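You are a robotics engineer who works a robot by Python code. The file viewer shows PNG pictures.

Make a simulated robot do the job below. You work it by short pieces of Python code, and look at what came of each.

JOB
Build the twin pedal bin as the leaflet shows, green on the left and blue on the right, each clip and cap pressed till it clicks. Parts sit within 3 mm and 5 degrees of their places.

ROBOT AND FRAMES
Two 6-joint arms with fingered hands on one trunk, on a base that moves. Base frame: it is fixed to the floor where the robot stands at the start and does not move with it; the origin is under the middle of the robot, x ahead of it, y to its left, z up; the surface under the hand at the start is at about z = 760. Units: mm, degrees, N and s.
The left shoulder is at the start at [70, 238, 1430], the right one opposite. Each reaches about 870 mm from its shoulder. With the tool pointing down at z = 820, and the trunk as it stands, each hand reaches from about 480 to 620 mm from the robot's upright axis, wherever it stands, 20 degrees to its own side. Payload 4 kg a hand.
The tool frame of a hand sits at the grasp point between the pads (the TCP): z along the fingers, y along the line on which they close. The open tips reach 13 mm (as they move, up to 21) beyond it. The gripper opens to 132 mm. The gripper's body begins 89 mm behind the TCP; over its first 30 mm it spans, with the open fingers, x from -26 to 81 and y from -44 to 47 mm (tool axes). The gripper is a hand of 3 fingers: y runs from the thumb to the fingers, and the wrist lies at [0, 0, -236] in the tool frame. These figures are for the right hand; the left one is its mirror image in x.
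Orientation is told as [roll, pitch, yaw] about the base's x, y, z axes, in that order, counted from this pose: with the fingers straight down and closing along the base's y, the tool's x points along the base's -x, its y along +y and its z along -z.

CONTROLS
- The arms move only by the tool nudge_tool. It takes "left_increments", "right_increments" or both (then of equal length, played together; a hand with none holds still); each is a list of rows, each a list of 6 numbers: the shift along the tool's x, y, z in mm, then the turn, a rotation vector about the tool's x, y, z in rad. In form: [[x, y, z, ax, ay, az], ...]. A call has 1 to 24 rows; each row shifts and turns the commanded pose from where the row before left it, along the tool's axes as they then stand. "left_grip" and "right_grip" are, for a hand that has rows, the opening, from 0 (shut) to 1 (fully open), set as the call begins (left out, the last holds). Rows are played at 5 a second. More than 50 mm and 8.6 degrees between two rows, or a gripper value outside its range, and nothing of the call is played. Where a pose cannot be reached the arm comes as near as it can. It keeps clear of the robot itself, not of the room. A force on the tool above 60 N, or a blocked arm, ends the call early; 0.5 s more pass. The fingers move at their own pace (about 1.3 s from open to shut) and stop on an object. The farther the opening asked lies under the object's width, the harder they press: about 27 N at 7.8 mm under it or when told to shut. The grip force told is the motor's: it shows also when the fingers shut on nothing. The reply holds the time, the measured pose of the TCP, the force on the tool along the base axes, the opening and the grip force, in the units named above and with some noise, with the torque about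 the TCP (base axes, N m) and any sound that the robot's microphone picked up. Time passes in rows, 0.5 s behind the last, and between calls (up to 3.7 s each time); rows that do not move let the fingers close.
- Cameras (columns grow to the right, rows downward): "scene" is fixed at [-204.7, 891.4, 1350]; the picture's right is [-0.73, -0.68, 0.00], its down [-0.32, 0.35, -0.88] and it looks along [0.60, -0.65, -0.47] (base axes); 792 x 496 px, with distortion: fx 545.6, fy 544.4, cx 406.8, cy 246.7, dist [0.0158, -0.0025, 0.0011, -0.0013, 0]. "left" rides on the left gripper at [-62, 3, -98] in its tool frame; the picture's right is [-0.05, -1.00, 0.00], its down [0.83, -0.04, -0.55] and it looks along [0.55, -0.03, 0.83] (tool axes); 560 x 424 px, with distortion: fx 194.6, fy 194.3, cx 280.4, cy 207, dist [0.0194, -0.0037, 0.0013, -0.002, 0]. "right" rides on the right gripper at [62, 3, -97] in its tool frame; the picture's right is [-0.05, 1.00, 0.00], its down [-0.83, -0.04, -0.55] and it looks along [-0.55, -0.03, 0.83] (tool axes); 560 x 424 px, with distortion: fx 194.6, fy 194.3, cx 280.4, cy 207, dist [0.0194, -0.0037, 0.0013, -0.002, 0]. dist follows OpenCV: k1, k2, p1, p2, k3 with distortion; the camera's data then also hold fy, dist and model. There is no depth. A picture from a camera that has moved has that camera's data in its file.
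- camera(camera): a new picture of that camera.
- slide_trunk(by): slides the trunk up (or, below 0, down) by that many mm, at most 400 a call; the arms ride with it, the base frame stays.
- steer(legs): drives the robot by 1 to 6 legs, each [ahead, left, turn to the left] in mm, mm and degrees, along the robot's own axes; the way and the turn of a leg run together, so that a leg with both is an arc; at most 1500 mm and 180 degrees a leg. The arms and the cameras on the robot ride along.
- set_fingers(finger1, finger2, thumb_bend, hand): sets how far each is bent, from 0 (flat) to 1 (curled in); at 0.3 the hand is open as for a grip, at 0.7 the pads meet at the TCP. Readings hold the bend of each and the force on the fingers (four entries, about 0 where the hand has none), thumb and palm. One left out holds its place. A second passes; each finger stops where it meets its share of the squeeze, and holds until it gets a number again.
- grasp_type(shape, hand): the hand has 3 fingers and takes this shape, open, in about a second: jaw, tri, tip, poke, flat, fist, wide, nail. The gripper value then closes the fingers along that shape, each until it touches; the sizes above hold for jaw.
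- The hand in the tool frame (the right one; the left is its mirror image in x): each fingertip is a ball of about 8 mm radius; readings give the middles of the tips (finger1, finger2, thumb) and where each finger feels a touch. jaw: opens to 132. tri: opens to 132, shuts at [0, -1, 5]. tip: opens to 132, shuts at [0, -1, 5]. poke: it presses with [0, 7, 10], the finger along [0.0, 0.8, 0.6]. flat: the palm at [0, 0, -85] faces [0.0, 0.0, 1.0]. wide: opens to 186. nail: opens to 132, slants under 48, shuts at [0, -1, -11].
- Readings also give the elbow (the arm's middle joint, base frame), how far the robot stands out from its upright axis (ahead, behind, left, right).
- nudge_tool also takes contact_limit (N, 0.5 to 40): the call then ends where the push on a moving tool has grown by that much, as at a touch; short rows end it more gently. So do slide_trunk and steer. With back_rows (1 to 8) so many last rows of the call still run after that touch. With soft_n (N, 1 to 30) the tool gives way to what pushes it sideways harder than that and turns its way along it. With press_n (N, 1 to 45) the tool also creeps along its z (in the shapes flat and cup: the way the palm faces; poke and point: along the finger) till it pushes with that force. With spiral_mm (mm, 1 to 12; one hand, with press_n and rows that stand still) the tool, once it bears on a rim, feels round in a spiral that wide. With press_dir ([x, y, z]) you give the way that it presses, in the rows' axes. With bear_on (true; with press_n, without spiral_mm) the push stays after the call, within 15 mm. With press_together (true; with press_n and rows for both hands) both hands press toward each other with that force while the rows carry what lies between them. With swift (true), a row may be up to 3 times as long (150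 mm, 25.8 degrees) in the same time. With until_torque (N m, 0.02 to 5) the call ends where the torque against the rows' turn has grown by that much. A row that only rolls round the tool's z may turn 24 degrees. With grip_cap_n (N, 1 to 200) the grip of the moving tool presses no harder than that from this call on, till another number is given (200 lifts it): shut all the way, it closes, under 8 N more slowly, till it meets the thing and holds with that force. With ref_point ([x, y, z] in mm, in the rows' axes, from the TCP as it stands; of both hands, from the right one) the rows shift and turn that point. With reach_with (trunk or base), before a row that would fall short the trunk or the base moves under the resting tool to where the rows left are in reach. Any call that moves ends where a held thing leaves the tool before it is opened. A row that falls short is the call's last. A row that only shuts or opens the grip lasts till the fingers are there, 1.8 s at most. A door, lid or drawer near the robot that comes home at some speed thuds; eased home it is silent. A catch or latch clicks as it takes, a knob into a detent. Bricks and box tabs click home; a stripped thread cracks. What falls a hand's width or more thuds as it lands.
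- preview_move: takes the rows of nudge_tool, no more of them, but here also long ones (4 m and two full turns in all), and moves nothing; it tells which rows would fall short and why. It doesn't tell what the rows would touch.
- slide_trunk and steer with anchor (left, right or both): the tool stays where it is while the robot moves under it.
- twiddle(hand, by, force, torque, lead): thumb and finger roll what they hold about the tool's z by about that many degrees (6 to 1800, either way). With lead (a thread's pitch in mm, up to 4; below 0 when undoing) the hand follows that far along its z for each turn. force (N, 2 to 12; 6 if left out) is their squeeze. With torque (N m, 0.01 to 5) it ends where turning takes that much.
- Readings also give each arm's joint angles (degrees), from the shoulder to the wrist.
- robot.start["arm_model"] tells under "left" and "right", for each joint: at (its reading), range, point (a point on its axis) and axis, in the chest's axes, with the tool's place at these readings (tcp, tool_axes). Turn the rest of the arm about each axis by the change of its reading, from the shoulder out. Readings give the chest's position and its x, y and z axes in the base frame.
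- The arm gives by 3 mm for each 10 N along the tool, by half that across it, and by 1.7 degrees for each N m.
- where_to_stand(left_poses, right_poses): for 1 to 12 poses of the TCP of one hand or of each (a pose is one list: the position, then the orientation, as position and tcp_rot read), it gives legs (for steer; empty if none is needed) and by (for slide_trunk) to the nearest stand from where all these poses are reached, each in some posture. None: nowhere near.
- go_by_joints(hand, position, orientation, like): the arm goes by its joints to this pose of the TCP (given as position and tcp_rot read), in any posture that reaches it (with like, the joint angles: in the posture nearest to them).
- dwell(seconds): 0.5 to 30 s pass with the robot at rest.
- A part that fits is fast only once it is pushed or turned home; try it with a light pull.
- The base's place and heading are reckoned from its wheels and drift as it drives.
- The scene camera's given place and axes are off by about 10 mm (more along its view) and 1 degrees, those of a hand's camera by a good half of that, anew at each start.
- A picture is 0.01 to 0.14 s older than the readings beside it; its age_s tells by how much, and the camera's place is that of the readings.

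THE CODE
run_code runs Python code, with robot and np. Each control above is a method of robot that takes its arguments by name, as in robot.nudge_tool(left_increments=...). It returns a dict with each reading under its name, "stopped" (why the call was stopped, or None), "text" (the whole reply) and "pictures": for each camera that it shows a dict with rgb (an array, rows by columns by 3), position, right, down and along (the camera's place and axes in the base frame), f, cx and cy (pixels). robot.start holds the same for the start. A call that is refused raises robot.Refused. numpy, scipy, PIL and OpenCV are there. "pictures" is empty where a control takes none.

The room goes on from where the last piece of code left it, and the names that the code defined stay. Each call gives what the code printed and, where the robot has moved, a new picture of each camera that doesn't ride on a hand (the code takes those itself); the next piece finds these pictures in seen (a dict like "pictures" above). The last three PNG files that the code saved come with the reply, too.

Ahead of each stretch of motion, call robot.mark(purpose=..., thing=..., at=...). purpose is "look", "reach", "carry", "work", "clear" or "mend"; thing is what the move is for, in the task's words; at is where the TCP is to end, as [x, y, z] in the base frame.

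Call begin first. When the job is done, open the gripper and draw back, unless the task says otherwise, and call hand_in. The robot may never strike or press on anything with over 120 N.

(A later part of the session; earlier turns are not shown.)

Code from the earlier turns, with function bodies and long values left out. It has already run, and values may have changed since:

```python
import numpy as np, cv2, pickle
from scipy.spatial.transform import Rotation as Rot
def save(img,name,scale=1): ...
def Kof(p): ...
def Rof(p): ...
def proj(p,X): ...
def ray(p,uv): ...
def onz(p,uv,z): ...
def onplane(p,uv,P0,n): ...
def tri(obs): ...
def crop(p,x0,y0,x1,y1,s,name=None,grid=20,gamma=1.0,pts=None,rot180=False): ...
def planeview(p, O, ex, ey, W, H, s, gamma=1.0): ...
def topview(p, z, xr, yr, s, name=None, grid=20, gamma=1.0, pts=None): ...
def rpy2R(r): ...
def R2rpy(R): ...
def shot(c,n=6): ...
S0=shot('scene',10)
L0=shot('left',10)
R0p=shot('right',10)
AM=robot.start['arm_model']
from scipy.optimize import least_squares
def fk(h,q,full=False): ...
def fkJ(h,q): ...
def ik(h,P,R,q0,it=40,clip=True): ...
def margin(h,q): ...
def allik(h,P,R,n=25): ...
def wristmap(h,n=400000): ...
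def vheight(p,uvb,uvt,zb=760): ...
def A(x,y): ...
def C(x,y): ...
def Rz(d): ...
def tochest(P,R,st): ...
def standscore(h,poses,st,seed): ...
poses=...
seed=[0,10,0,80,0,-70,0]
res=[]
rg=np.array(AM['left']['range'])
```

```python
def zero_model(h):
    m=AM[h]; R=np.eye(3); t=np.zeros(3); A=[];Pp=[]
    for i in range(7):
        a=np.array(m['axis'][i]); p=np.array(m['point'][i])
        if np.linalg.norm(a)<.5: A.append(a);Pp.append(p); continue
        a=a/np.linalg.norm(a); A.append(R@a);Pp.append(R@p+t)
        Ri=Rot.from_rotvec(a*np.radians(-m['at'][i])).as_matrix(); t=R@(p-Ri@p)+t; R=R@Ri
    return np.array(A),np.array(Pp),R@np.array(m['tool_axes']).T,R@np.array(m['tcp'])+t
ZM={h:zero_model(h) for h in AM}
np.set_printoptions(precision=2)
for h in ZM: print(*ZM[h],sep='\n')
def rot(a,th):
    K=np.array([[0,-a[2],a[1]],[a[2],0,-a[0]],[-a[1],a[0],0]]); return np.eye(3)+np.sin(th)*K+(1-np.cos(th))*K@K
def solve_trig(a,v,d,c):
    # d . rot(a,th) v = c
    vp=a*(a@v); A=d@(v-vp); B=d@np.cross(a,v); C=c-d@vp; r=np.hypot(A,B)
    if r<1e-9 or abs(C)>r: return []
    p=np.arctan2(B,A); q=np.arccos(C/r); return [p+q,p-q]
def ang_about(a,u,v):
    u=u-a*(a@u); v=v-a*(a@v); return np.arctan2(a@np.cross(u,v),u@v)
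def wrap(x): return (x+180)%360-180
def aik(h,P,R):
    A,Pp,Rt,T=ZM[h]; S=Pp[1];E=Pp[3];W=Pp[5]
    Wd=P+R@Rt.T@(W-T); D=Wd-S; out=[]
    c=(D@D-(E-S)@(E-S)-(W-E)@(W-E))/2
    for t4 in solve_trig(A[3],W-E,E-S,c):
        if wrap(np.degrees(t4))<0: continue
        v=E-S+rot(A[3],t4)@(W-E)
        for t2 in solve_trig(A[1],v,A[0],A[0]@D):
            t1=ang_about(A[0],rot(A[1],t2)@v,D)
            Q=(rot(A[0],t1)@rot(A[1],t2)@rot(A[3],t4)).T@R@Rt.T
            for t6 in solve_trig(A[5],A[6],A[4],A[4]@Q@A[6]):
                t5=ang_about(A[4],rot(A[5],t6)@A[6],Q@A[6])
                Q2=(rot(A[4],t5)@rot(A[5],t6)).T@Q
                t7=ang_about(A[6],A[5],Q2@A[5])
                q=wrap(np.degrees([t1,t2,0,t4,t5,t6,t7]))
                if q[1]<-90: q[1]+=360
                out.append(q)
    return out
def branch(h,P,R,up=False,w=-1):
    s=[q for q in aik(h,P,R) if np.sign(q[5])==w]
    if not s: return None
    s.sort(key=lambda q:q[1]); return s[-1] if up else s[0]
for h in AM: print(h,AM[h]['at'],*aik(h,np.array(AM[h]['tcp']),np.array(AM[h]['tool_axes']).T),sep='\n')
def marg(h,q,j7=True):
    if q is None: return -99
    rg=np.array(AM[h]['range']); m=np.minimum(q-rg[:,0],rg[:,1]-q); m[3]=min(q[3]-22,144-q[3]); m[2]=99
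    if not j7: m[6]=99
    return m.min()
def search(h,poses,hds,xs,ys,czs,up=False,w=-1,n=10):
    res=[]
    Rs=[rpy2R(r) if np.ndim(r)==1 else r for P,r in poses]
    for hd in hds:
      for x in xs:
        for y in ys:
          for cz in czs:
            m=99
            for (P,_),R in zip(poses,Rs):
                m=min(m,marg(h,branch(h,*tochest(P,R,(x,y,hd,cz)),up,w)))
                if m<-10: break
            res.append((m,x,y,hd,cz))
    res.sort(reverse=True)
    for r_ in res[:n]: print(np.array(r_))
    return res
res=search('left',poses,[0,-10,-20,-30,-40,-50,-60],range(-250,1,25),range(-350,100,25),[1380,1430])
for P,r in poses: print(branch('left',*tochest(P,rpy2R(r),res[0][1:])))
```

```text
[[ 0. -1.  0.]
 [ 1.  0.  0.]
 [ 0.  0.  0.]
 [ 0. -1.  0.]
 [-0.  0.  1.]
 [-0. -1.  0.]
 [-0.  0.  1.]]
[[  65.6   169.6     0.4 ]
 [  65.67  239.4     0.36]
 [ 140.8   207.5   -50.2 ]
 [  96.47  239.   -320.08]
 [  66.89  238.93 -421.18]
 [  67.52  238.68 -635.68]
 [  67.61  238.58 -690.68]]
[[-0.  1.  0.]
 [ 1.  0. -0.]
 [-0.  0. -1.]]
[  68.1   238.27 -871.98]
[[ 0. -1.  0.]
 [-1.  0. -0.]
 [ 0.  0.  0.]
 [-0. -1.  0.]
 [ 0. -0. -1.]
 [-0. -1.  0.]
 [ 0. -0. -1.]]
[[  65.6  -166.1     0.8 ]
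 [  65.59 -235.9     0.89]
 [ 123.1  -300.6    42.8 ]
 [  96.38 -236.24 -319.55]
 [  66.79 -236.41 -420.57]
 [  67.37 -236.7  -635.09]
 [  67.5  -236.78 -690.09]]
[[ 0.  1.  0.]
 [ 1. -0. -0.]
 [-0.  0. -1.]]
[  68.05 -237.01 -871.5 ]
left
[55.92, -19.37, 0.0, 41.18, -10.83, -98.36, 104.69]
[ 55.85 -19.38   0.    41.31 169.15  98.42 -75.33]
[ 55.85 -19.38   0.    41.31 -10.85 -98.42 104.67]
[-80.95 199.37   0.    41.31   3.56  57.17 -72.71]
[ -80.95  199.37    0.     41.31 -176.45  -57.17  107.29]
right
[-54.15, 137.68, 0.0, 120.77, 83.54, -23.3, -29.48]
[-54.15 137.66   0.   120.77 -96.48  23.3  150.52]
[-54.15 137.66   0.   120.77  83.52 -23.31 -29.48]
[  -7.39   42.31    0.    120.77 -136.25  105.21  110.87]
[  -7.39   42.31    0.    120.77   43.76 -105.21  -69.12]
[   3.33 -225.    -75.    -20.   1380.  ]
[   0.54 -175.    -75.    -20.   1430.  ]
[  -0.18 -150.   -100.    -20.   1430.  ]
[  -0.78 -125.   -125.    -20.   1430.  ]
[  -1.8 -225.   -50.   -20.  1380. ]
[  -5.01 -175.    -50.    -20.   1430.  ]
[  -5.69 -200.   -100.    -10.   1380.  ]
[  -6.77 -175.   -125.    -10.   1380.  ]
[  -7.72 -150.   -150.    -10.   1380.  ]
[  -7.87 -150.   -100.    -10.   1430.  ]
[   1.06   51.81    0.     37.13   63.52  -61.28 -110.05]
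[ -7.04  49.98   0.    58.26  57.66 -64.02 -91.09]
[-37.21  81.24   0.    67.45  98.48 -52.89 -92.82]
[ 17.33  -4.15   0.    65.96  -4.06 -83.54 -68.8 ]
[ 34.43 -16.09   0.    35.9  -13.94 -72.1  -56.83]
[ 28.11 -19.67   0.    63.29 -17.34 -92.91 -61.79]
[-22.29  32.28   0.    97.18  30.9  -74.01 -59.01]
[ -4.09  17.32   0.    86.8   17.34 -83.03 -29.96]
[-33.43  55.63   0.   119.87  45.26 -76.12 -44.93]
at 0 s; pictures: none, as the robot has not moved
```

```python
poses=[((272,490,783),(0,0,185.5)),((282,410,783),(0,0,185.5)),((272,490,880),(0,0,185.5)),((318,-57,783),(0,0,179.5)),((317,-195,783),(0,0,179.5)),((317,-195,850),(0,0,179.5)),((187,204,770),(0,0,187)),((258,118,770),(0,0,221)),((150,200,850),(0,0,180))]
res=search('left',poses,[-14,-17,-20,-23,-26,-30],range(-290,-150,15),range(-160,0,15),[1320,1350,1380,1410])
for P,r in poses: print(branch('left',*tochest(P,rpy2R(r),res[0][1:])))
lib2=r'''
from scipy.spatial.transform import Slerp
from scipy.interpolate import PchipInterpolator
LAST={k:v for k,v in robot.start.items() if k not in('pictures','text')}
CMD={}
def upd(r,show=True,h=None):
    for k,v in r.items():
        if k not in('pictures','text'): LAST[k]=v
    if show: rep(r,h)
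    return r
def rep(r,h=None):
    lines=r['text'].split('\n'); skip=('bend','chest axes','stands out','elbow','trunk travel','_shape')
    o=[]
    for l in lines:
        if any(s in l.split(':')[0] for s in skip): continue
        if h and l.startswith(('right_' if h=='left' else 'left_')): continue
        o.append(l)
    print(' | '.join(o))
def mpose(h): return np.array(LAST[h+'_position'],float),rpy2R(LAST[h+'_tcp_rot'])
def sync(h): CMD[h]=mpose(h)
def stand():
    x,y,hd=LAST['robot x, y, heading']; return (x,y,hd,LAST['chest position'][2])
def asR(r): return rpy2R(r) if np.ndim(r)==1 else np.array(r)
def dense(P0,R0_,wps,blend):
    Ps=[np.array(P0,float)];Rs=[R0_]
    for w in wps:
        Ps.append(np.array(w[0],float)); Rs.append(Rs[-1] if w[1] is None else asR(w[1]))
    pts=[];rs=[]
    for i in range(len(Ps)-1):
        rv=Rot.from_matrix(Rs[i].T@Rs[i+1]).as_rotvec()
        L=max(np.linalg.norm(Ps[i+1]-Ps[i]),np.degrees(np.linalg.norm(rv))*3,1); n=int(np.ceil(L))
        for k in range(n):
            pts.append(Ps[i]+(Ps[i+1]-Ps[i])*k/n); rs.append(Rs[i]@Rot.from_rotvec(rv*k/n).as_matrix())
    pts.append(Ps[-1]);rs.append(Rs[-1]); pts=np.array(pts);rs=np.array(rs)
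    if blend and len(wps)>1:
        N=len(pts); p2=pts.copy(); r2=rs.copy()
        for i in range(N):
            w=int(min(blend,i,N-1-i))
            if w>0:
                p2[i]=pts[i-w:i+w+1].mean(0); u,s,vt=np.linalg.svd(rs[i-w:i+w+1].mean(0)); r2[i]=u@vt
        pts,rs=p2,r2
    return pts,rs
def plan(h,wps,step=40,astep=7.5,blend=30,n=None,start=None,ease=True):
    P0,R0_=start if start is not None else CMD[h]
    pts,rs=dense(P0,R0_,wps,blend)
    dl=np.linalg.norm(np.diff(pts,axis=0),axis=1)/step
    da=np.degrees(Rot.from_matrix(np.einsum('nji,njk->nik',rs[:-1],rs[1:])).magnitude())/astep
    s=np.r_[0,np.cumsum(np.maximum(np.maximum(dl,da),1e-9))]
    if n is None: n=int(np.ceil(s[-1]))+(1 if ease and s[-1]>1.5 else 0)
    n=max(n,1); w=np.ones(n)
    if ease and n>=3: w[0]=w[-1]=0.5
    t=np.cumsum(w)/w.sum()*s[-1]; idx=np.interp(t,s,np.arange(len(s)))
    out=[]
    for u in idx:
        i=min(int(u),len(s)-2);f=u-i
        out.append((pts[i]*(1-f)+pts[i+1]*f, rs[i]@Rot.from_rotvec(Rot.from_matrix(rs[i].T@rs[i+1]).as_rotvec()*f).as_matrix()))
    return out
def rows_of(h,ps,start=None):
    P,R=start if start is not None else CMD[h]; rows=[]
    for p,r in ps:
        rows.append([float(v) for v in np.r_[R.T@(p-P),Rot.from_matrix(R.T@r).as_rotvec()]]); P,R=p,r
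    return rows
def track(h,ps,st=None,q0=None,show=False):
    st=st or stand(); q=np.array(q0 if q0 is not None else LAST[h+'_joint angles'],float); mm=99; jump=0;Q=[]
    for p,r in ps:
        s=aik(h,*tochest(p,r,st))
        if not s: 
            mm=-99
            if show: print(p,'out of reach')
            continue
        s=[np.r_[x[:4],q[4]+wrap(x[4]-q[4]),x[5],q[6]+wrap(x[6]-q[6])] for x in s]
        qn=min(s,key=lambda x:np.abs(x-q).sum()); jump=max(jump,np.abs(qn-q).max()); q=qn; mm=min(mm,marg(h,q));Q.append(q)
        if show: print(p.round(0),R2rpy(r).round(0),q.round(0),round(marg(h,q)))
    return round(mm,1),round(jump,1),q.round(0)
def check(h,wps,show=False,**k):
    ps=plan(h,wps,**k); print(len(ps),'rows; margin, jump, q:',track(h,ps,show=show))
    rows=rows_of(h,ps)
    if len(rows)>24: rows=rows_of(h,ps[1::2]+([ps[-1]] if len(ps)%2 else []))
    print(robot.preview_move(**{h+'_increments':rows})['text'])
def go(h,wps,grip=None,step=40,astep=7.5,blend=30,n=None,hold=0,ease=True,show=True,**kw):
    ps=plan(h,wps,step,astep,blend,n,ease=ease); ps+= [ps[-1]]*hold
    nc=int(np.ceil(len(ps)/24)); sz=int(np.ceil(len(ps)/nc))
    for i in range(0,len(ps),sz):
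        a={h+'_increments':rows_of(h,ps[i:i+sz])}
        if grip is not None: a[h+'_grip']=float(np.clip(grip/132,0,1))
        r=robot.nudge_tool(**a,**kw); upd(r,False); CMD[h]=ps[i:i+sz][-1]
        if r['stopped'] or 'press_n' in kw or 'soft_n' in kw: sync(h)
        if r['stopped']: break
    if show: rep(r,h); print('   err',mpose(h)[0]-ps[-1][0],np.degrees(Rot.from_matrix(mpose(h)[1]@ps[-1][1].T).as_rotvec()))
    return r
def still(h,n=3,grip=None,**kw):
    a={h+'_increments':[[0,0,0,0,0,0]]*n}
    if grip is not None: a[h+'_grip']=float(np.clip(grip/132,0,1))
    r=robot.nudge_tool(**a,**kw); upd(r,True,h)
    if r['stopped'] or 'press_n' in kw or 'soft_n' in kw: sync(h)
    return r
def body():
    x,y,hd,cz=stand(); return np.array([x,y,cz]),Rz(hd)
def carry_cmd(before):
    (o0,Q0),(o1,Q1)=before,body()
    for h in CMD: sync(h)
def drive_to(x,y,hd,**kw):
    x0,y0,h0,_=stand(); d=Rz(h0).T@np.array([x-x0,y-y0,0]); t=wrap(hd-h0); th=np.radians(t)
    if abs(t)>0.05:
        V=np.array([[np.sin(th),-(1-np.cos(th))],[1-np.cos(th),np.sin(th)]])/th; d=np.linalg.solve(V,d[:2])
    return [float(d[0]),float(d[1]),float(t)]
def steer(legs,**kw):
    r=upd(robot.steer(legs=legs,**kw)); sync('left');sync('right'); return r
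def trunk(by,**kw):
    r=upd(robot.slide_trunk(by=by,**kw)); sync('left');sync('right'); return r
'''
open('lib2.py','w').write(lib2); exec(lib2); sync('left');sync('right')
print(drive_to(*res[0][1:4]))
print(robot.where_to_stand(left_poses=[list(P)+list(r) for P,r in poses])['text'])
```

```text
[  10.58 -290.    -70.    -23.   1320.  ]
[  10.06 -245.    -55.    -26.   1380.  ]
[   9.48 -275.    -55.    -26.   1350.  ]
[   9.15 -245.    -70.    -26.   1380.  ]
[   8.87 -260.    -70.    -23.   1350.  ]
[   8.76 -245.    -85.    -23.   1350.  ]
[   8.42 -245.    -70.    -23.   1380.  ]
[   8.36 -215.    -55.    -26.   1410.  ]
[   8.19 -275.    -70.    -26.   1350.  ]
[   8.17 -200.    -70.    -26.   1410.  ]
[   7.93   56.48    0.     34.6    62.62  -68.24 -109.1 ]
[ -1.54  55.52   0.    56.54  60.81 -70.58 -90.29]
[-19.1   76.64   0.    58.33  88.96 -66.96 -95.19]
[ 26.26   1.45   0.    64.01   1.23 -90.46 -68.14]
[ 44.15 -11.01   0.    32.58  -8.12 -77.57 -58.  ]
[ 40.03 -12.35   0.    51.93  -9.48 -92.77 -59.92]
[-17.98  42.66   0.    99.63  40.96 -79.39 -53.37]
[  3.01  24.23   0.    87.22  24.12 -90.65 -27.15]
[-33.75  69.72   0.   118.69  56.36 -69.76 -38.3 ]
[-272.8100238072738, -128.345117755473, -23.19999999999999]
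legs: None
by: None
at 0 s; pictures: scene
```

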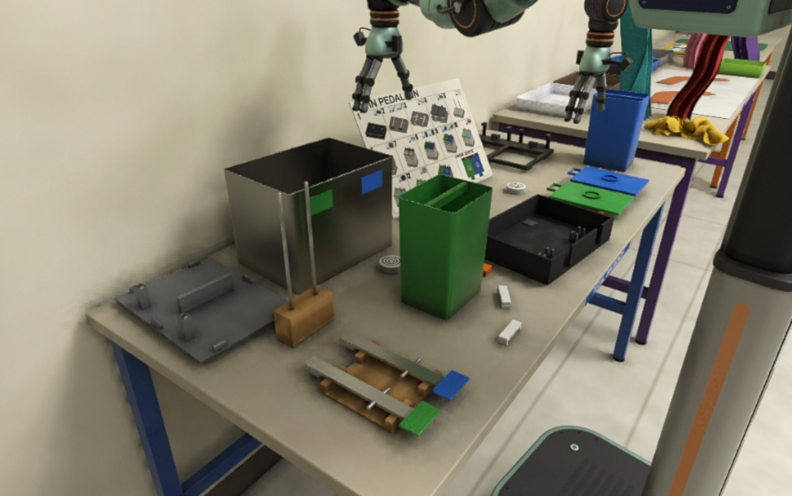

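```python
res=search('left',poses,[-22,-24,-26,-28,-30],range(-230,-130,10),range(-120,-20,10),[1430],n=6)
for P,r in poses: print(branch('left',*tochest(P,rpy2R(r),res[0][1:])))
topview(L0,0,(-3000,500),(-2000,2000),0.3,'a.png',grid=500)
```

```text
[   9.1 -200.   -50.   -28.  1430. ]
[   8.97 -190.    -60.    -28.   1430.  ]
[   8.3 -210.   -40.   -30.  1430. ]
[   7.77 -200.    -60.    -26.   1430.  ]
[   7.69 -210.    -50.    -30.   1430.  ]
[   7.43 -190.    -50.    -28.   1430.  ]
[ -13.52   50.68    0.     34.93   77.67  -50.33 -111.89]
[-21.33  49.95   0.    57.2   66.51 -51.03 -88.67]
[-52.94  75.98   0.    66.16 107.64 -38.01 -95.95]
[ 10.96  -0.01   0.    65.44  -0.08 -76.58 -62.49]
[ 30.37 -11.81   0.    34.29 -11.22 -65.8  -51.79]
[ 22.86 -13.9    0.    58.76 -12.95 -82.62 -55.28]
[-30.58  30.38   0.    92.98  29.47 -62.17 -53.27]
[-12.56  19.39   0.    84.46  19.82 -72.4  -22.91]
[-45.02  43.16   0.   114.63  32.33 -64.84 -43.62]
at 0 s; pictures: a.png
```

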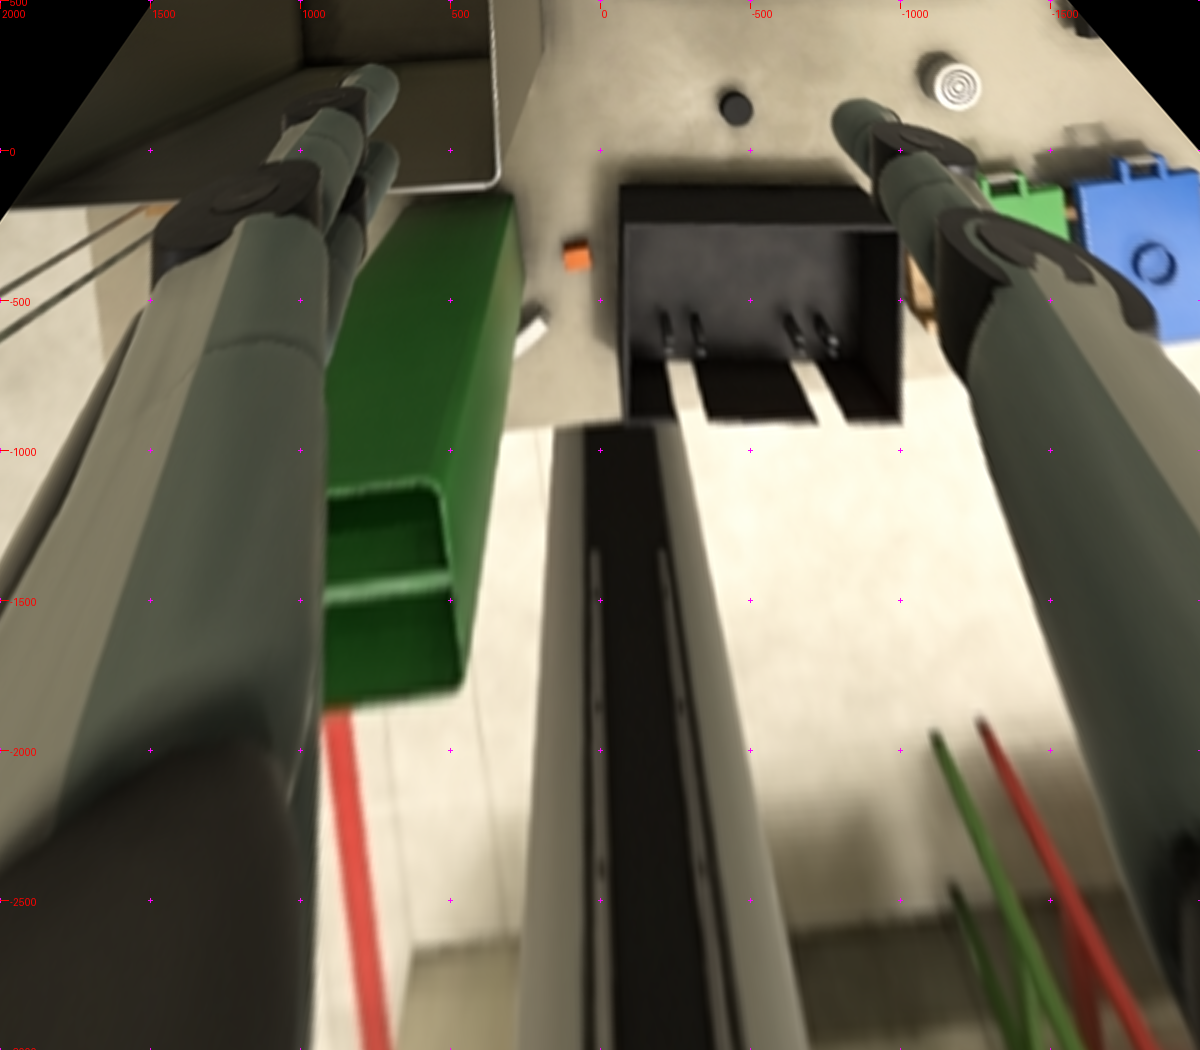

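```python
robot.mark(purpose='reach',thing='green pedal',at=[272,490,785])
r=steer([drive_to(-197,-53,-28)])
L1=shot('left',8); S1=shot('scene',6); R1=shot('right',4)
save(L1['rgb'],'a.png',2); save(R1['rgb'],'b.png',1.5)
```

```text
time: 2.5 | left_position: [385.9, -323.3, 1063.2] | left_tcp_rot: [0.0, 0.1, -28.6] | left_force: [-0.4, 0.7, 0.0] | left_moment: [-0.01, 0.01, 0.01] | left_gripper_width: 131.7 | left_grasp_force: 0.1 | left_finger forces: [0.0, 0.0, 0.1, 0.0, 0.0, 0.0] | left_fingertips: [[-12.2, 74.6, 5.0], [12.4, 74.0, 5.2], [0.5, -74.1, 4.7]] | left_joint angles: [56.2, -19.3, 0.0, 40.6, -10.8, -98.1, 104.8] | right_position: [-51.7, -548.8, 1015.9] | right_tcp_rot: [0.1, 0.0, -28.6] | right_force: [-0.6, 0.4, 0.5] | right_moment: [0.01, 0.05, -0.04] | right_gripper_width: 132.0 | right_grasp_force: 0.2 | right_finger forces: [0.0, 0.0, 0.0, 0.0, 0.1, 0.0] | right_fingertips: [[11.5, 74.5, 5.5], [-12.0, 74.8, 5.0], [-0.1, -75.0, 3.6]] | right_joint angles: [-54.3, 138.0, 0.0, 120.6, 84.1, -23.0, -29.7] | robot x, y, heading: [-203.2, -52.8, -28.7] | chest position: [-199.6, -56.1, 1428.9]
at 2 s; pictures: scene, a.png, b.png
```

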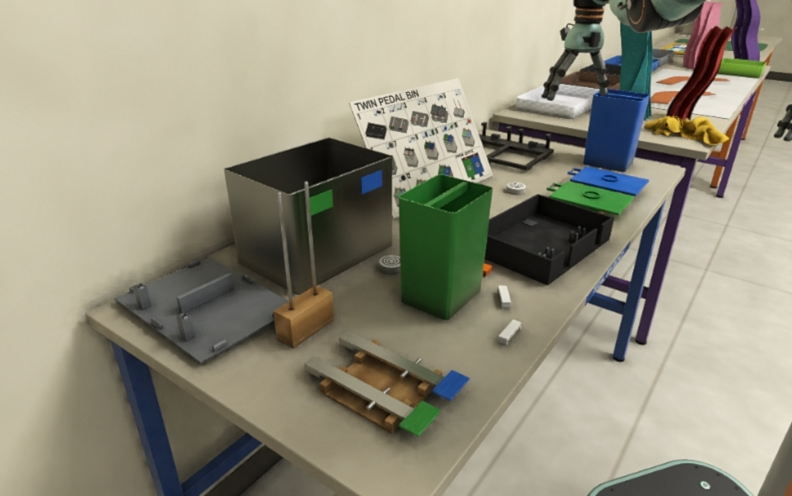

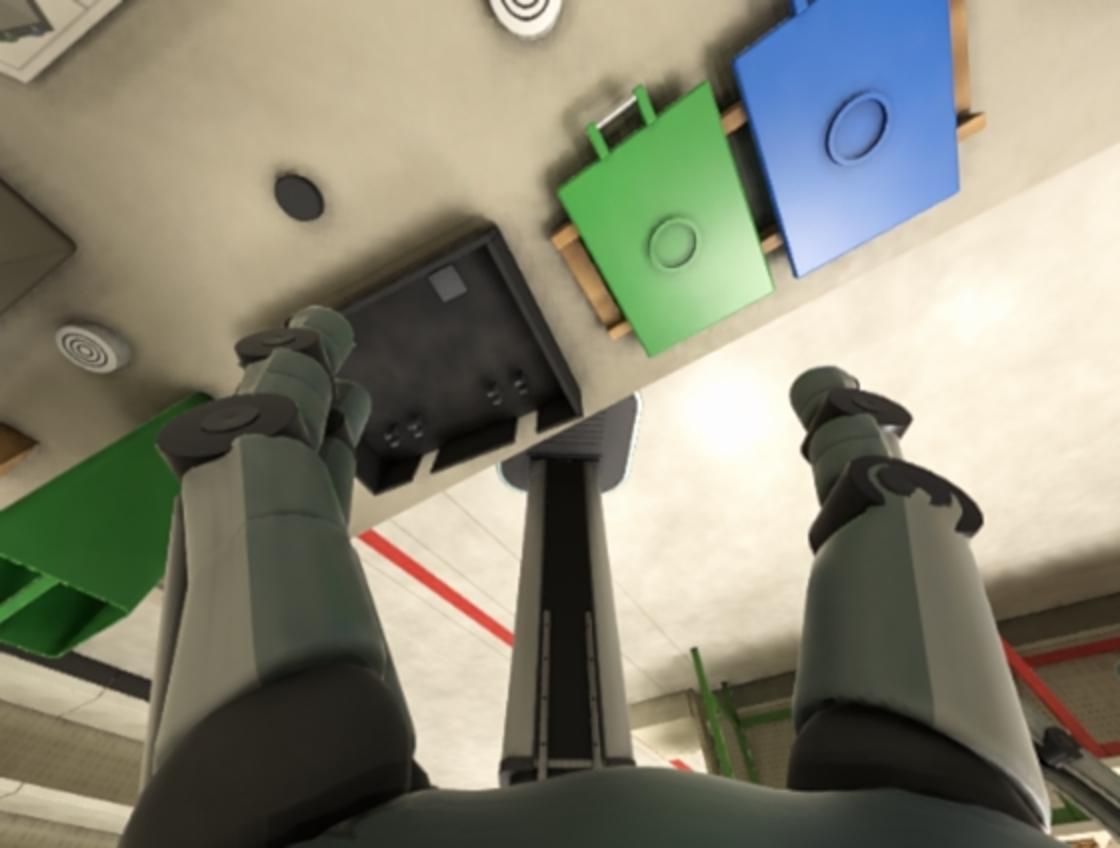

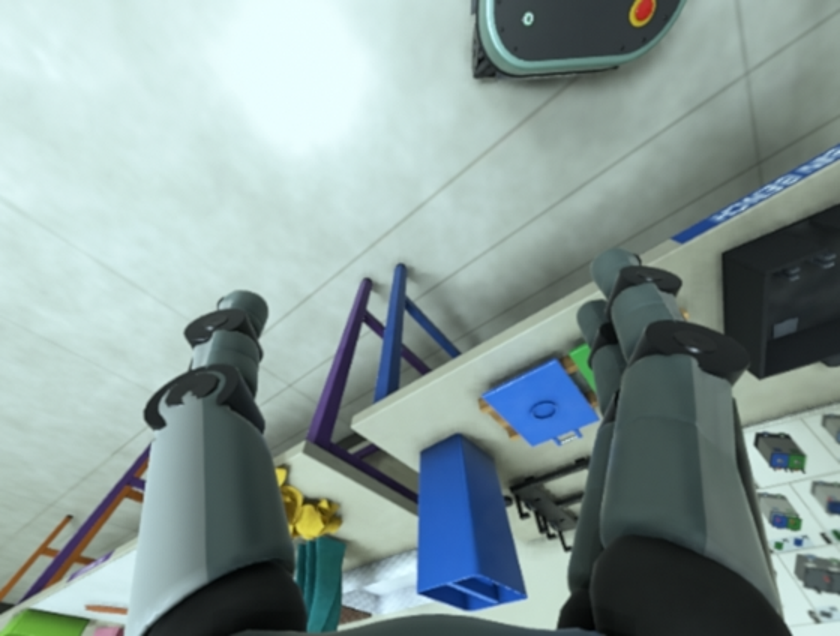

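```python
W1=[((290,-110,900),(0,0,-170))]
check('left',W1,show=True)
ps=plan('left',W1)
W2=[((160,40,880),(0,0,-175)),((140,200,870),(0,0,-175))]
ps2=plan('left',W2,start=ps[-1]); print(track('left',ps+ps2))
W3=[((150,380,870),(0,0,-175)),((265,495,860),(0,0,-174.5))]
ps3=plan('left',W3,start=ps2[-1]); print(track('left',ps+ps2+ps3))
```

```text
[ 383. -318. 1059.] [ -0.   0. -32.] [ 55. -19.   0.  41. -11. -98. 101.] 4
[ 378. -306. 1050.] [ -0.   0. -40.] [  51.  -19.    0.   47.  -12. -100.   92.] 4
[ 373. -295. 1042.] [ -0.   0. -47.] [  48.  -19.    0.   52.  -13. -101.   83.] 4
[ 368. -284. 1033.] [ -0.   0. -55.] [  44.  -18.    0.   56.  -13. -102.   74.] 5
[ 363. -273. 1025.] [ -0.   0. -62.] [  41.  -18.    0.   60.  -14. -103.   66.] 5
[ 358. -262. 1016.] [ -0.   0. -70.] [  38.  -18.    0.   63.  -14. -103.   57.] 5
[ 353. -250. 1007.] [ -0.   0. -77.] [  36.  -18.    0.   67.  -15. -103.   49.] 5
[ 348. -239.  999.] [ -0.   0. -84.] [  33.  -17.    0.   69.  -15. -104.   40.] 6
[ 343. -228.  990.] [ -0.   0. -92.] [  31.  -17.    0.   72.  -15. -104.   32.] 6
[ 338. -217.  982.] [ -0.   0. -99.] [  28.  -16.    0.   75.  -15. -104.   24.] 7
[ 333. -205.  973.] [  -0.    0. -107.] [  26.  -16.    0.   77.  -15. -103.   16.] 7
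[ 328. -194.  964.] [  -0.    0. -114.] [  23.  -15.    0.   79.  -14. -103.    7.] 8
[ 323. -183.  956.] [  -0.    0. -122.] [  21.  -14.    0.   81.  -14. -103.   -1.] 9
[ 318. -172.  947.] [  -0.    0. -129.] [  19.  -14.    0.   83.  -13. -102.   -9.] 9
[ 313. -161.  939.] [  -0.    0. -137.] [  17.  -13.    0.   85.  -13. -102.  -17.] 10
[ 308. -149.  930.] [  -0.    0. -144.] [  15.  -12.    0.   86.  -12. -101.  -24.] 11
[ 303. -138.  921.] [  -0.    0. -151.] [  13.  -11.    0.   87.  -11. -100.  -32.] 12
[ 298. -127.  913.] [  -0.    0. -159.] [  11.  -10.    0.   89.  -10. -100.  -40.] 13
[ 293. -116.  904.] [  -0.    0. -166.] [  9.  -9.   0.  90.  -9. -99. -48.] 14
[ 290. -110.  900.] [   0.    0. -170.] [  8.  -8.   0.  90.  -8. -98. -51.] 15
20 rows; margin, jump, q: (np.float64(4.1), np.float64(8.8), array([  8.,  -8.,   0.,  90.,  -8., -98., -51.]))
left hand would fall short: row 2, 3, 4, 5, 6, 7, 8, 9, 10, 11, 12, 13, 14, 15, 16, 17, 18, 19, 20 (row 2: the arm would meet the robot's body; short by 6.0 mm and 3.0 degrees; another posture of the arm reaches the last pose; with reach_with the robot looks for a place from which the rows are in reach)
left fingertips at the last pose, as now bent (base frame): [[291.0, -182.0, 896.0], [315.0, -178.0, 896.0], [277.0, -33.0, 898.0]]
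(np.float64(4.1), np.float64(11.8), array([-51.,  51.,   0., 119.,  34., -61., -30.]))
(-99, np.float64(78.9), array([-45.,  69.,   0.,  60., 101., -42., -99.]))
at 2 s; pictures: scene
```

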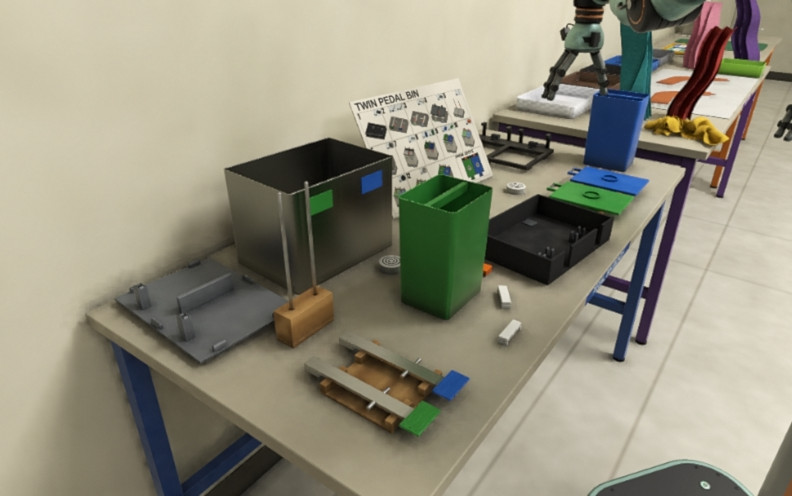

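```python
def prev(h,poses_,txt=True):
    ps=[(np.array(p,float),asR(r)) for p,r in poses_]
    r=robot.preview_move(**{h+'_increments':rows_of(h,ps)}); t=r['text'].split('\n')[0]
    return t
a=((360,-200,1040),(0,0,-60)); b=((320,-60,950),(0,0,-130))
print(prev('left',[a,b,((300,-60,900),(0,0,-180))]))
for tgt in [(318,-57,783),(318,-57,850),(317,-195,850),(317,-195,783),(290,-110,900),(300,-125,920)]:
    print(tgt,branch('left',*tochest(tgt,rpy2R([0,0,180]),stand())).round(0),prev('left',[a,b,((318,-57,850),(0,0,-180)),(tgt,(0,0,-180))]))
```

```text
left hand would fall short: row 1, 2, 3 (row 1: the arm would meet the robot's body; short by 104.0 mm and 26.0 degrees; another posture of the arm reaches the last pose; with reach_with the robot looks for a place from which the rows are in reach)
(318, -57, 783) [ 11.   1.   0.  66.   1. -77. -62.] left hand would fall short: row 1, 2, 3, 4 (row 1: the arm would meet the robot's body; short by 104.0 mm and 26.0 degrees; another posture of the arm reaches the last pose; with reach_with the robot looks for a place from which the rows are in reach)
(318, -57, 850) [  8.   1.   0.  82.   1. -90. -61.] left hand would fall short: row 1, 2, 3, 4 (row 1: the arm would meet the robot's body; short by 104.0 mm and 26.0 degrees; another posture of the arm reaches the last pose; with reach_with the robot looks for a place from which the rows are in reach)
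(317, -195, 850) [ 22. -13.   0.  60. -12. -83. -55.] left hand would fall short: row 1, 2, 3, 4 (row 1: the arm would meet the robot's body; short by 104.0 mm and 26.0 degrees; the last pose is in reach with the trunk moved by 50.0 mm; with reach_with the robot looks for a place from which the rows are in reach)
(317, -195, 783) [ 29. -11.   0.  37. -10. -67. -52.] left hand would fall short: row 1, 2, 3, 4 (row 1: the arm would meet the robot's body; short by 104.0 mm and 26.0 degrees; another posture of the arm reaches the last pose; with reach_with the robot looks for a place from which the rows are in reach)
(290, -110, 900) [  8.  -8.   0.  90.  -8. -98. -61.] left hand would fall short: row 1, 2, 3, 4 (row 1: the arm would meet the robot's body; short by 104.0 mm and 26.0 degrees; another posture of the arm reaches the last pose; with reach_with the robot looks for a place from which the rows are in reach)
(300, -125, 920) [  11.  -10.    0.   90.  -10. -101.  -61.] left hand would fall short: row 1, 2, 3, 4 (row 1: the arm would meet the robot's body; short by 104.0 mm and 26.0 degrees; another posture of the arm reaches the last pose; with reach_with the robot looks for a place from which the rows are in reach)
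at 2 s; pictures: scene
```

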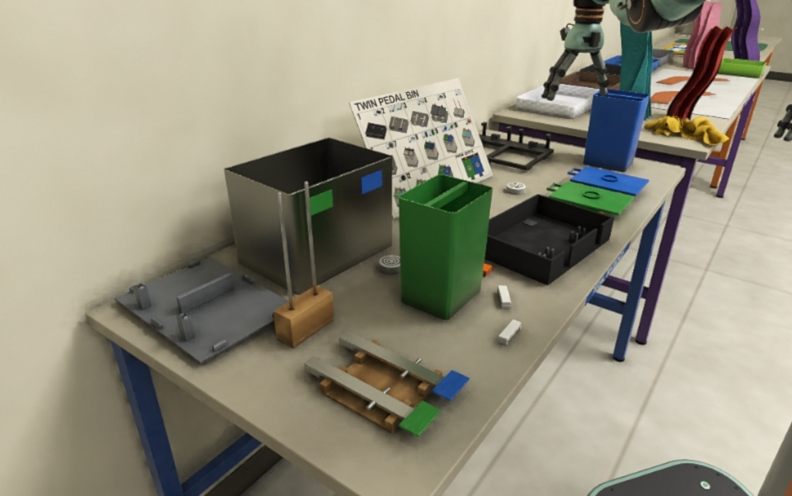

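```python
import re
def fkw(h,q,st=None):
    st=st or stand(); P,R=fk(h,q); Q=Rz(st[2]); return Q@(P+np.array([4,-2,0]))+np.array([st[0],st[1],st[3]]),Q@R
def prevq(h,qs):
    P0,R0_=fkw(h,LAST[h+'_joint angles'])
    ps=[fkw(h,q) for q in qs]
    r=robot.preview_move(**{h+'_increments':rows_of(h,ps,start=(P0,R0_))}); return r['text'].split('\n')[0]
q0=np.array(LAST['left_joint angles'])
for j1 in [55,45,35,25,15,5,-10,-25]:
    qa=q0.copy(); qa[1]=25; qb=qa.copy(); qb[0]=j1; qb[3]=60; qb[5]=-80
    qs=[qa,qb]
    J2=list(range(20,-22,-2))
    for j2 in J2:
        qc=qb.copy(); qc[1]=j2; qs.append(qc)
    t=prevq('left',qs); m=re.search(r'row (\d+)',t)
    print(j1, J2[int(m.group(1))-3] if m and int(m.group(1))>2 else None, t[:20], t[t.find('('):][:90])
```

```text
55 -20 left hand would fall (row 23: the arm would meet the robot's body; short by 5.0 mm and 0.0 degrees; the last po
45 -18 left hand would fall (row 22: the arm would meet the robot's body; short by 9.0 mm and 1.0 degrees; the last po
35 -16 left hand would fall (row 21: the arm would meet the robot's body; short by 17.0 mm and 1.0 degrees; no clear p
25 -12 left hand would fall (row 19: the arm would meet the robot's body; short by 5.0 mm and 0.0 degrees; no clear po
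15 -10 left hand would fall (row 18: the arm would meet the robot's body; short by 7.0 mm and 1.0 degrees; no clear po
5 -10 left hand would fall (row 18: the arm would meet the robot's body; short by 4.0 mm and 0.0 degrees; no clear po
-10 -10 left hand would fall (row 18: the arm would meet the robot's body; short by 3.0 mm and 0.0 degrees; no clear po
-25 -10 left hand would fall (row 18: the arm would meet the robot's body; short by 9.0 mm and 1.0 degrees; no clear po
at 2 s; pictures: scene
```

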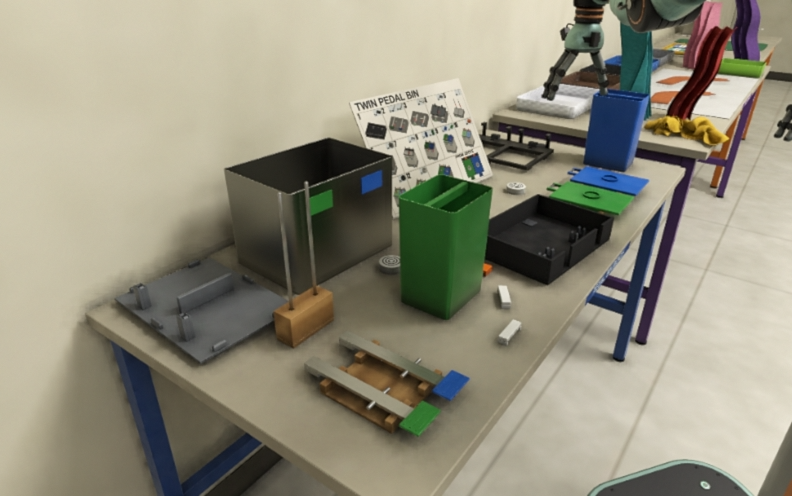

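```python
def marg(h,q,j7=True):
    if q is None: return -99
    rg=np.array(AM[h]['range']); m=np.minimum(q-rg[:,0],rg[:,1]-q); m[3]=min(q[3]-22,144-q[3])
    m[2]=2*(q[1]-np.interp(q[0],[15,25,35,45,55,70],[-9.3,-11.3,-14.0,-16.8,-19.4,-23]))
    if not j7: m[6]=99
    return m.min()
st=stand()
for cz in [1330,1360,1390,1410,1430,1450,1470]:
    print(cz,[round(marg('left',branch('left',*tochest(P,rpy2R([0,0,180]),st[:3]+(cz,))))) for P in [(272,490,783),(272,490,840),(220,440,840),(180,350,840),(150,200,840),(200,0,850),(318,-57,783),(317,-195,783),(317,-195,840),(273,-195,800),(273,-195,840)]])
for z in [800,840,880]:
  print('z',z)
  for x in range(330,90,-30):
    print(x,' '.join('%4d'%marg('left',branch('left',*tochest((x,y,z),rpy2R([0,0,180]),st))) for y in range(520,-240,-40)))
  print('   ',' '.join('%4d'%y for y in range(520,-240,-40)))
```

```text
1330 [11, -99, -99, -99, -99, 6, 19, -6, -10, -20, -23]
1360 [27, -99, -99, -99, 8, 12, 21, -4, -8, -17, -21]
1390 [28, 13, -99, -99, 15, 17, 21, -2, -6, -14, -18]
1410 [20, 24, -5, -99, 19, 20, 21, 0, -5, -12, -16]
1430 [10, 32, 10, 4, 21, 20, 21, 3, -3, -10, -14]
1450 [-99, 27, 18, 12, 24, 20, 21, -2, -1, -8, -12]
1470 [-99, 19, 25, 17, 26, 20, 21, -99, 1, -5, -10]
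z 800
330  -99  -99   17   28   37   43   48   47   44   41   38   36   35   31   26   17   10    6    4
300  -99   12   27   37   43   44   46   48   45   41   38   35   34   30   22   13    5    0   -3
270    3   23   35   36   36   37   39   42   46   42   38   35   33   28   19    9    0   -6  -11
240   16   31   29   28   28   30   33   37   40   43   38   35   32   25   14    4   -4  -11  -17
210   24   24   21   21   22   24   27   31   35   39   39   36   30   21    9   -1  -10  -17  -23
180   22   17   15   14   16   19   22   26   30   34   38   35   28   16    3   -7  -16  -23  -29
150   15   11    9    9   10   13   17   21   25   29   33   33   24   10   -2  -13  -23  -30  -36
120    9    5    4    4    6    9   13   17   21   25   29   30   18    3   -9  -21  -30  -37  -43
     520  480  440  400  360  320  280  240  200  160  120   80   40    0  -40  -80 -120 -160 -200
z 840
330  -99   18   31   40   44   45   48   44   40   36   32   29   27   27   27   17    9    3    0
300   12   28   35   34   35   37   40   44   41   36   32   29   27   26   23   13    3   -3   -7
270   23   29   25   24   26   29   33   37   42   38   33   29   26   25   19    8   -1   -9  -15
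240   24   18   15   15   17   21   26   31   36   39   33   29   26   25   13    2   -7  -15  -21
210   14    9    6    6    9   14   20   25   31   36   34   30   27   21    7   -4  -14  -22  -28
180    6    0   -2   -1    1    7   13   20   25   31   33   30   28   15    1  -11  -21  -29  -35
150   -1   -6   -9   -9   -4    1    8   15   21   26   29   30   25    8   -6  -19  -29  -37  -43
120   -7  -12  -14  -14   -9   -2    3   10   16   21   26   27   18    0  -15  -28  -38  -46  -52
     520  480  440  400  360  320  280  240  200  160  120   80   40    0  -40  -80 -120 -160 -200
z 880
330   16   31   34   33   34   38   42   43   37   31   27   23   21   19   19   17    7    1   -3
300   27   24   20   19   22   27   33   39   40   33   27   23   20   19   18   12    2   -6  -11
270   18    8    0  -99    3   15   24   31   38   35   28   23   20   18   18    6   -3  -12  -19
240    2  -99  -99  -99  -99  -99   14   24   32   34   29   23   20   18   13    0  -10  -19  -26
210  -17  -99  -99  -99  -99  -99    1   17   26   29   29   24   20   18    6   -7  -18  -27  -34
180  -99  -99  -99  -99  -99  -99  -99   10   20   25   25   24   21   14   -1  -16  -27  -36  -43
150  -99  -99  -99  -99  -99  -99  -99    4   15   22   21   22   22    6  -11  -26  -37  -46  -52
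120  -99  -99  -99  -99  -99  -99  -99    0   10   18   18   19   18   -3  -22  -37  -49  -57  -63
     520  480  440  400  360  320  280  240  200  160  120   80   40    0  -40  -80 -120 -160 -200
at 2 s; pictures: none, as the robot has not moved
```

```python
W1=[((385,-190,1010),(0,0,-80)),((320,-60,900),(0,0,-175))]
ps=plan('left',W1,astep=8.3); print(len(ps),track('left',ps))
t=robot.preview_move(left_increments=rows_of('left',ps))['text']; print(t)
if 'short' not in t:
    go('left',W1,astep=8.3)
    L2=shot('left',8); S2=shot('scene',4)
    crop(L2,0,0,560,424,2.5,'a.png',gamma=0.65,grid=0)
```

```text
19 (np.float64(1.3), np.float64(10.5), array([  8.,   1.,   0.,  91.,   1., -99., -56.]))
every row is in reach
left fingertips at the last pose, as now bent (base frame): [[314.0, -132.0, 897.0], [338.0, -130.0, 897.0], [313.0, 17.0, 898.0]]
time: 7.2 | left_position: [319.6, -58.2, 902.0] | left_tcp_rot: [0.0, -0.1, -174.7] | left_force: [-0.7, -0.1, 0.4] | left_moment: [-0.02, -0.01, 0.03] | left_gripper_width: 131.7 | left_grasp_force: 0.0 | left_finger forces: [0.0, 0.0, 0.0, 0.1, 0.0, 0.1] | left_fingertips: [[-12.2, 74.6, 5.0], [12.4, 74.0, 5.2], [0.5, -74.1, 4.7]] | left_joint angles: [7.4, 1.3, 0.0, 92.4, 1.5, -99.7, -56.1] | left joints allow a turn about the tool's z of: [110.0, -220.0] | robot x, y, heading: [-203.0, -52.8, -28.7] | chest position: [-198.6, -54.7, 1428.1]
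   err [-0.4  1.8  2. ] [-0.01  0.1   0.3 ]
at 7 s; pictures: scene, a.png
```

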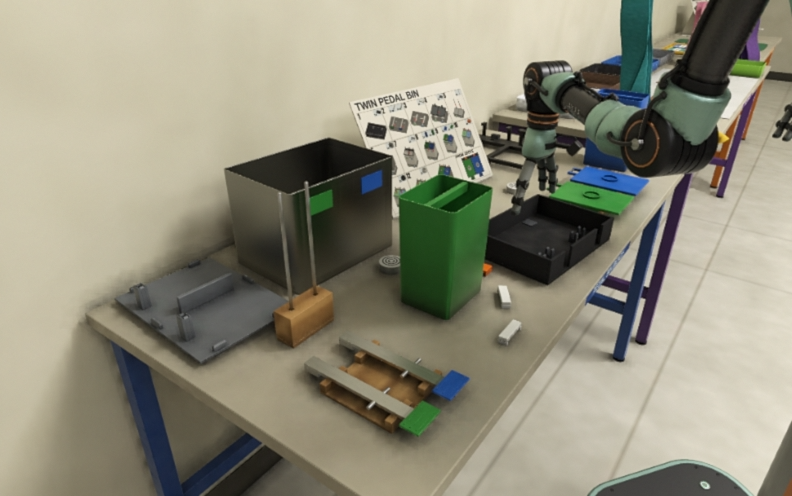

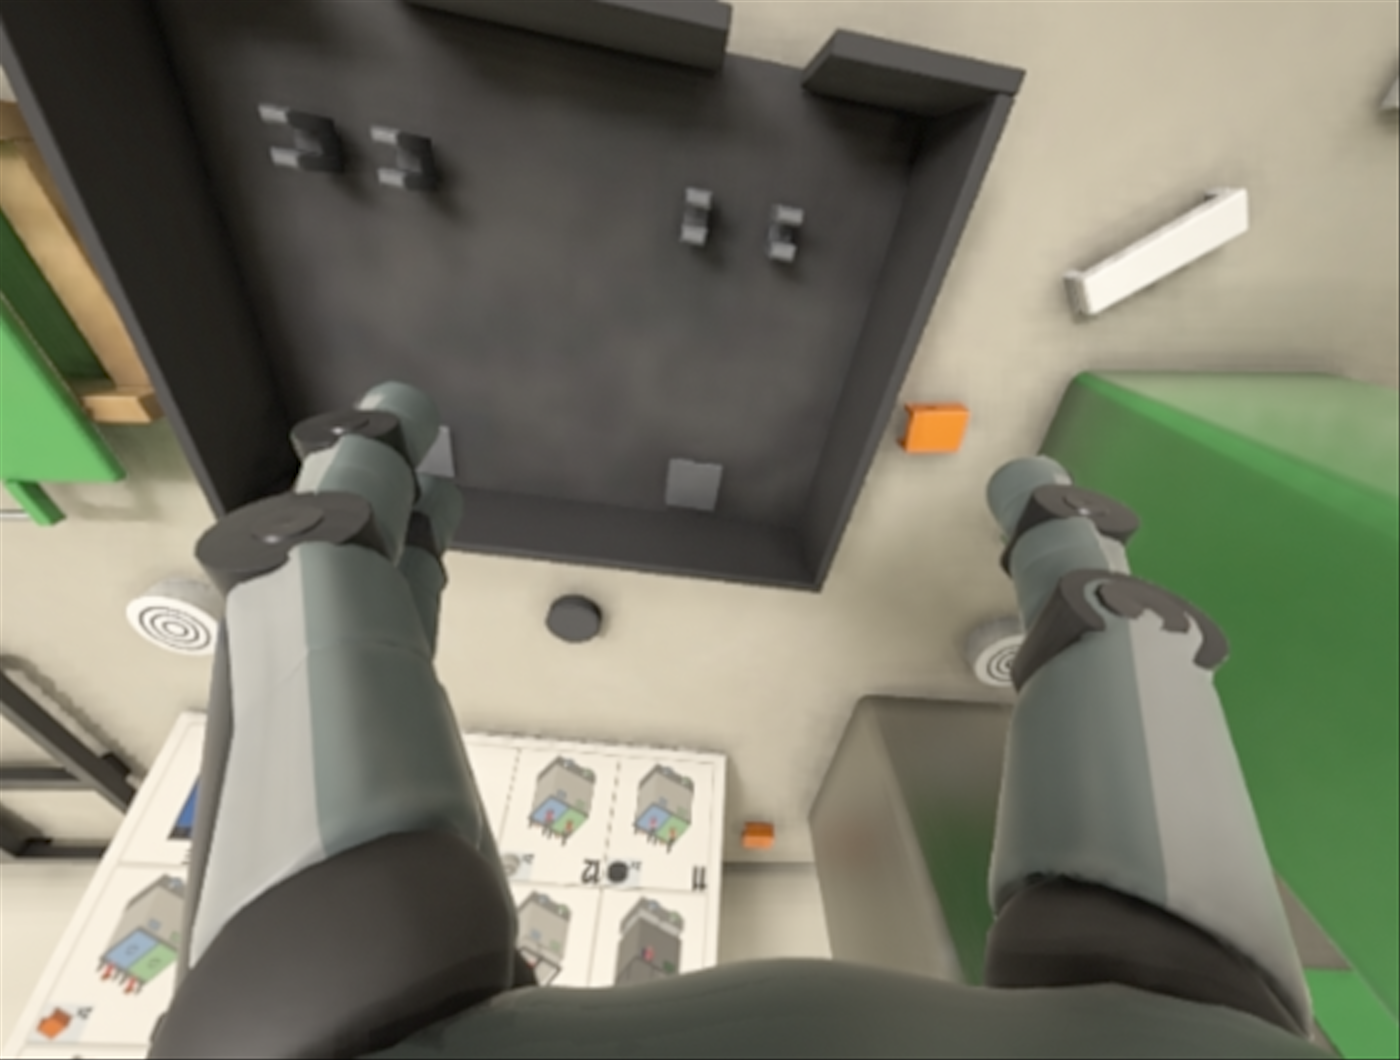

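```python
crop(L2,90,0,420,120,4.5,'a.png',gamma=0.5,grid=10)
crop(L2,160,140,420,270,5.5,'b.png',gamma=0.5,grid=10)
crop(L1,160,100,320,255,8,'c.png',gamma=0.5,grid=10)
def toolpose(p,h):
    c=np.array([-62,3,-98.]) if h=='left' else np.array([62,3,-97.])
    return p['position'],Rof(p)
print(L2['position'],Rof(L2), mpose('left')[0]+mpose('left')[1]@[-62,3,-98])
for i in range(5): print(robot.camera(camera='left')['pictures']['left']['position'])
```

```text
[ 257.4  -65.9 1000.4] [[-0.14  0.99 -0.  ]
 [ 0.82  0.12  0.55]
 [ 0.55  0.08 -0.83]] [ 258.31  -66.9  1000.11]
[ 257.4  -65.9 1000.4]
[ 257.4  -65.9 1000.4]
[ 257.4  -65.9 1000.4]
[ 257.4  -65.9 1000.4]
[ 257.4  -65.9 1000.4]
at 7 s; pictures: a.png, b.png, c.png
```

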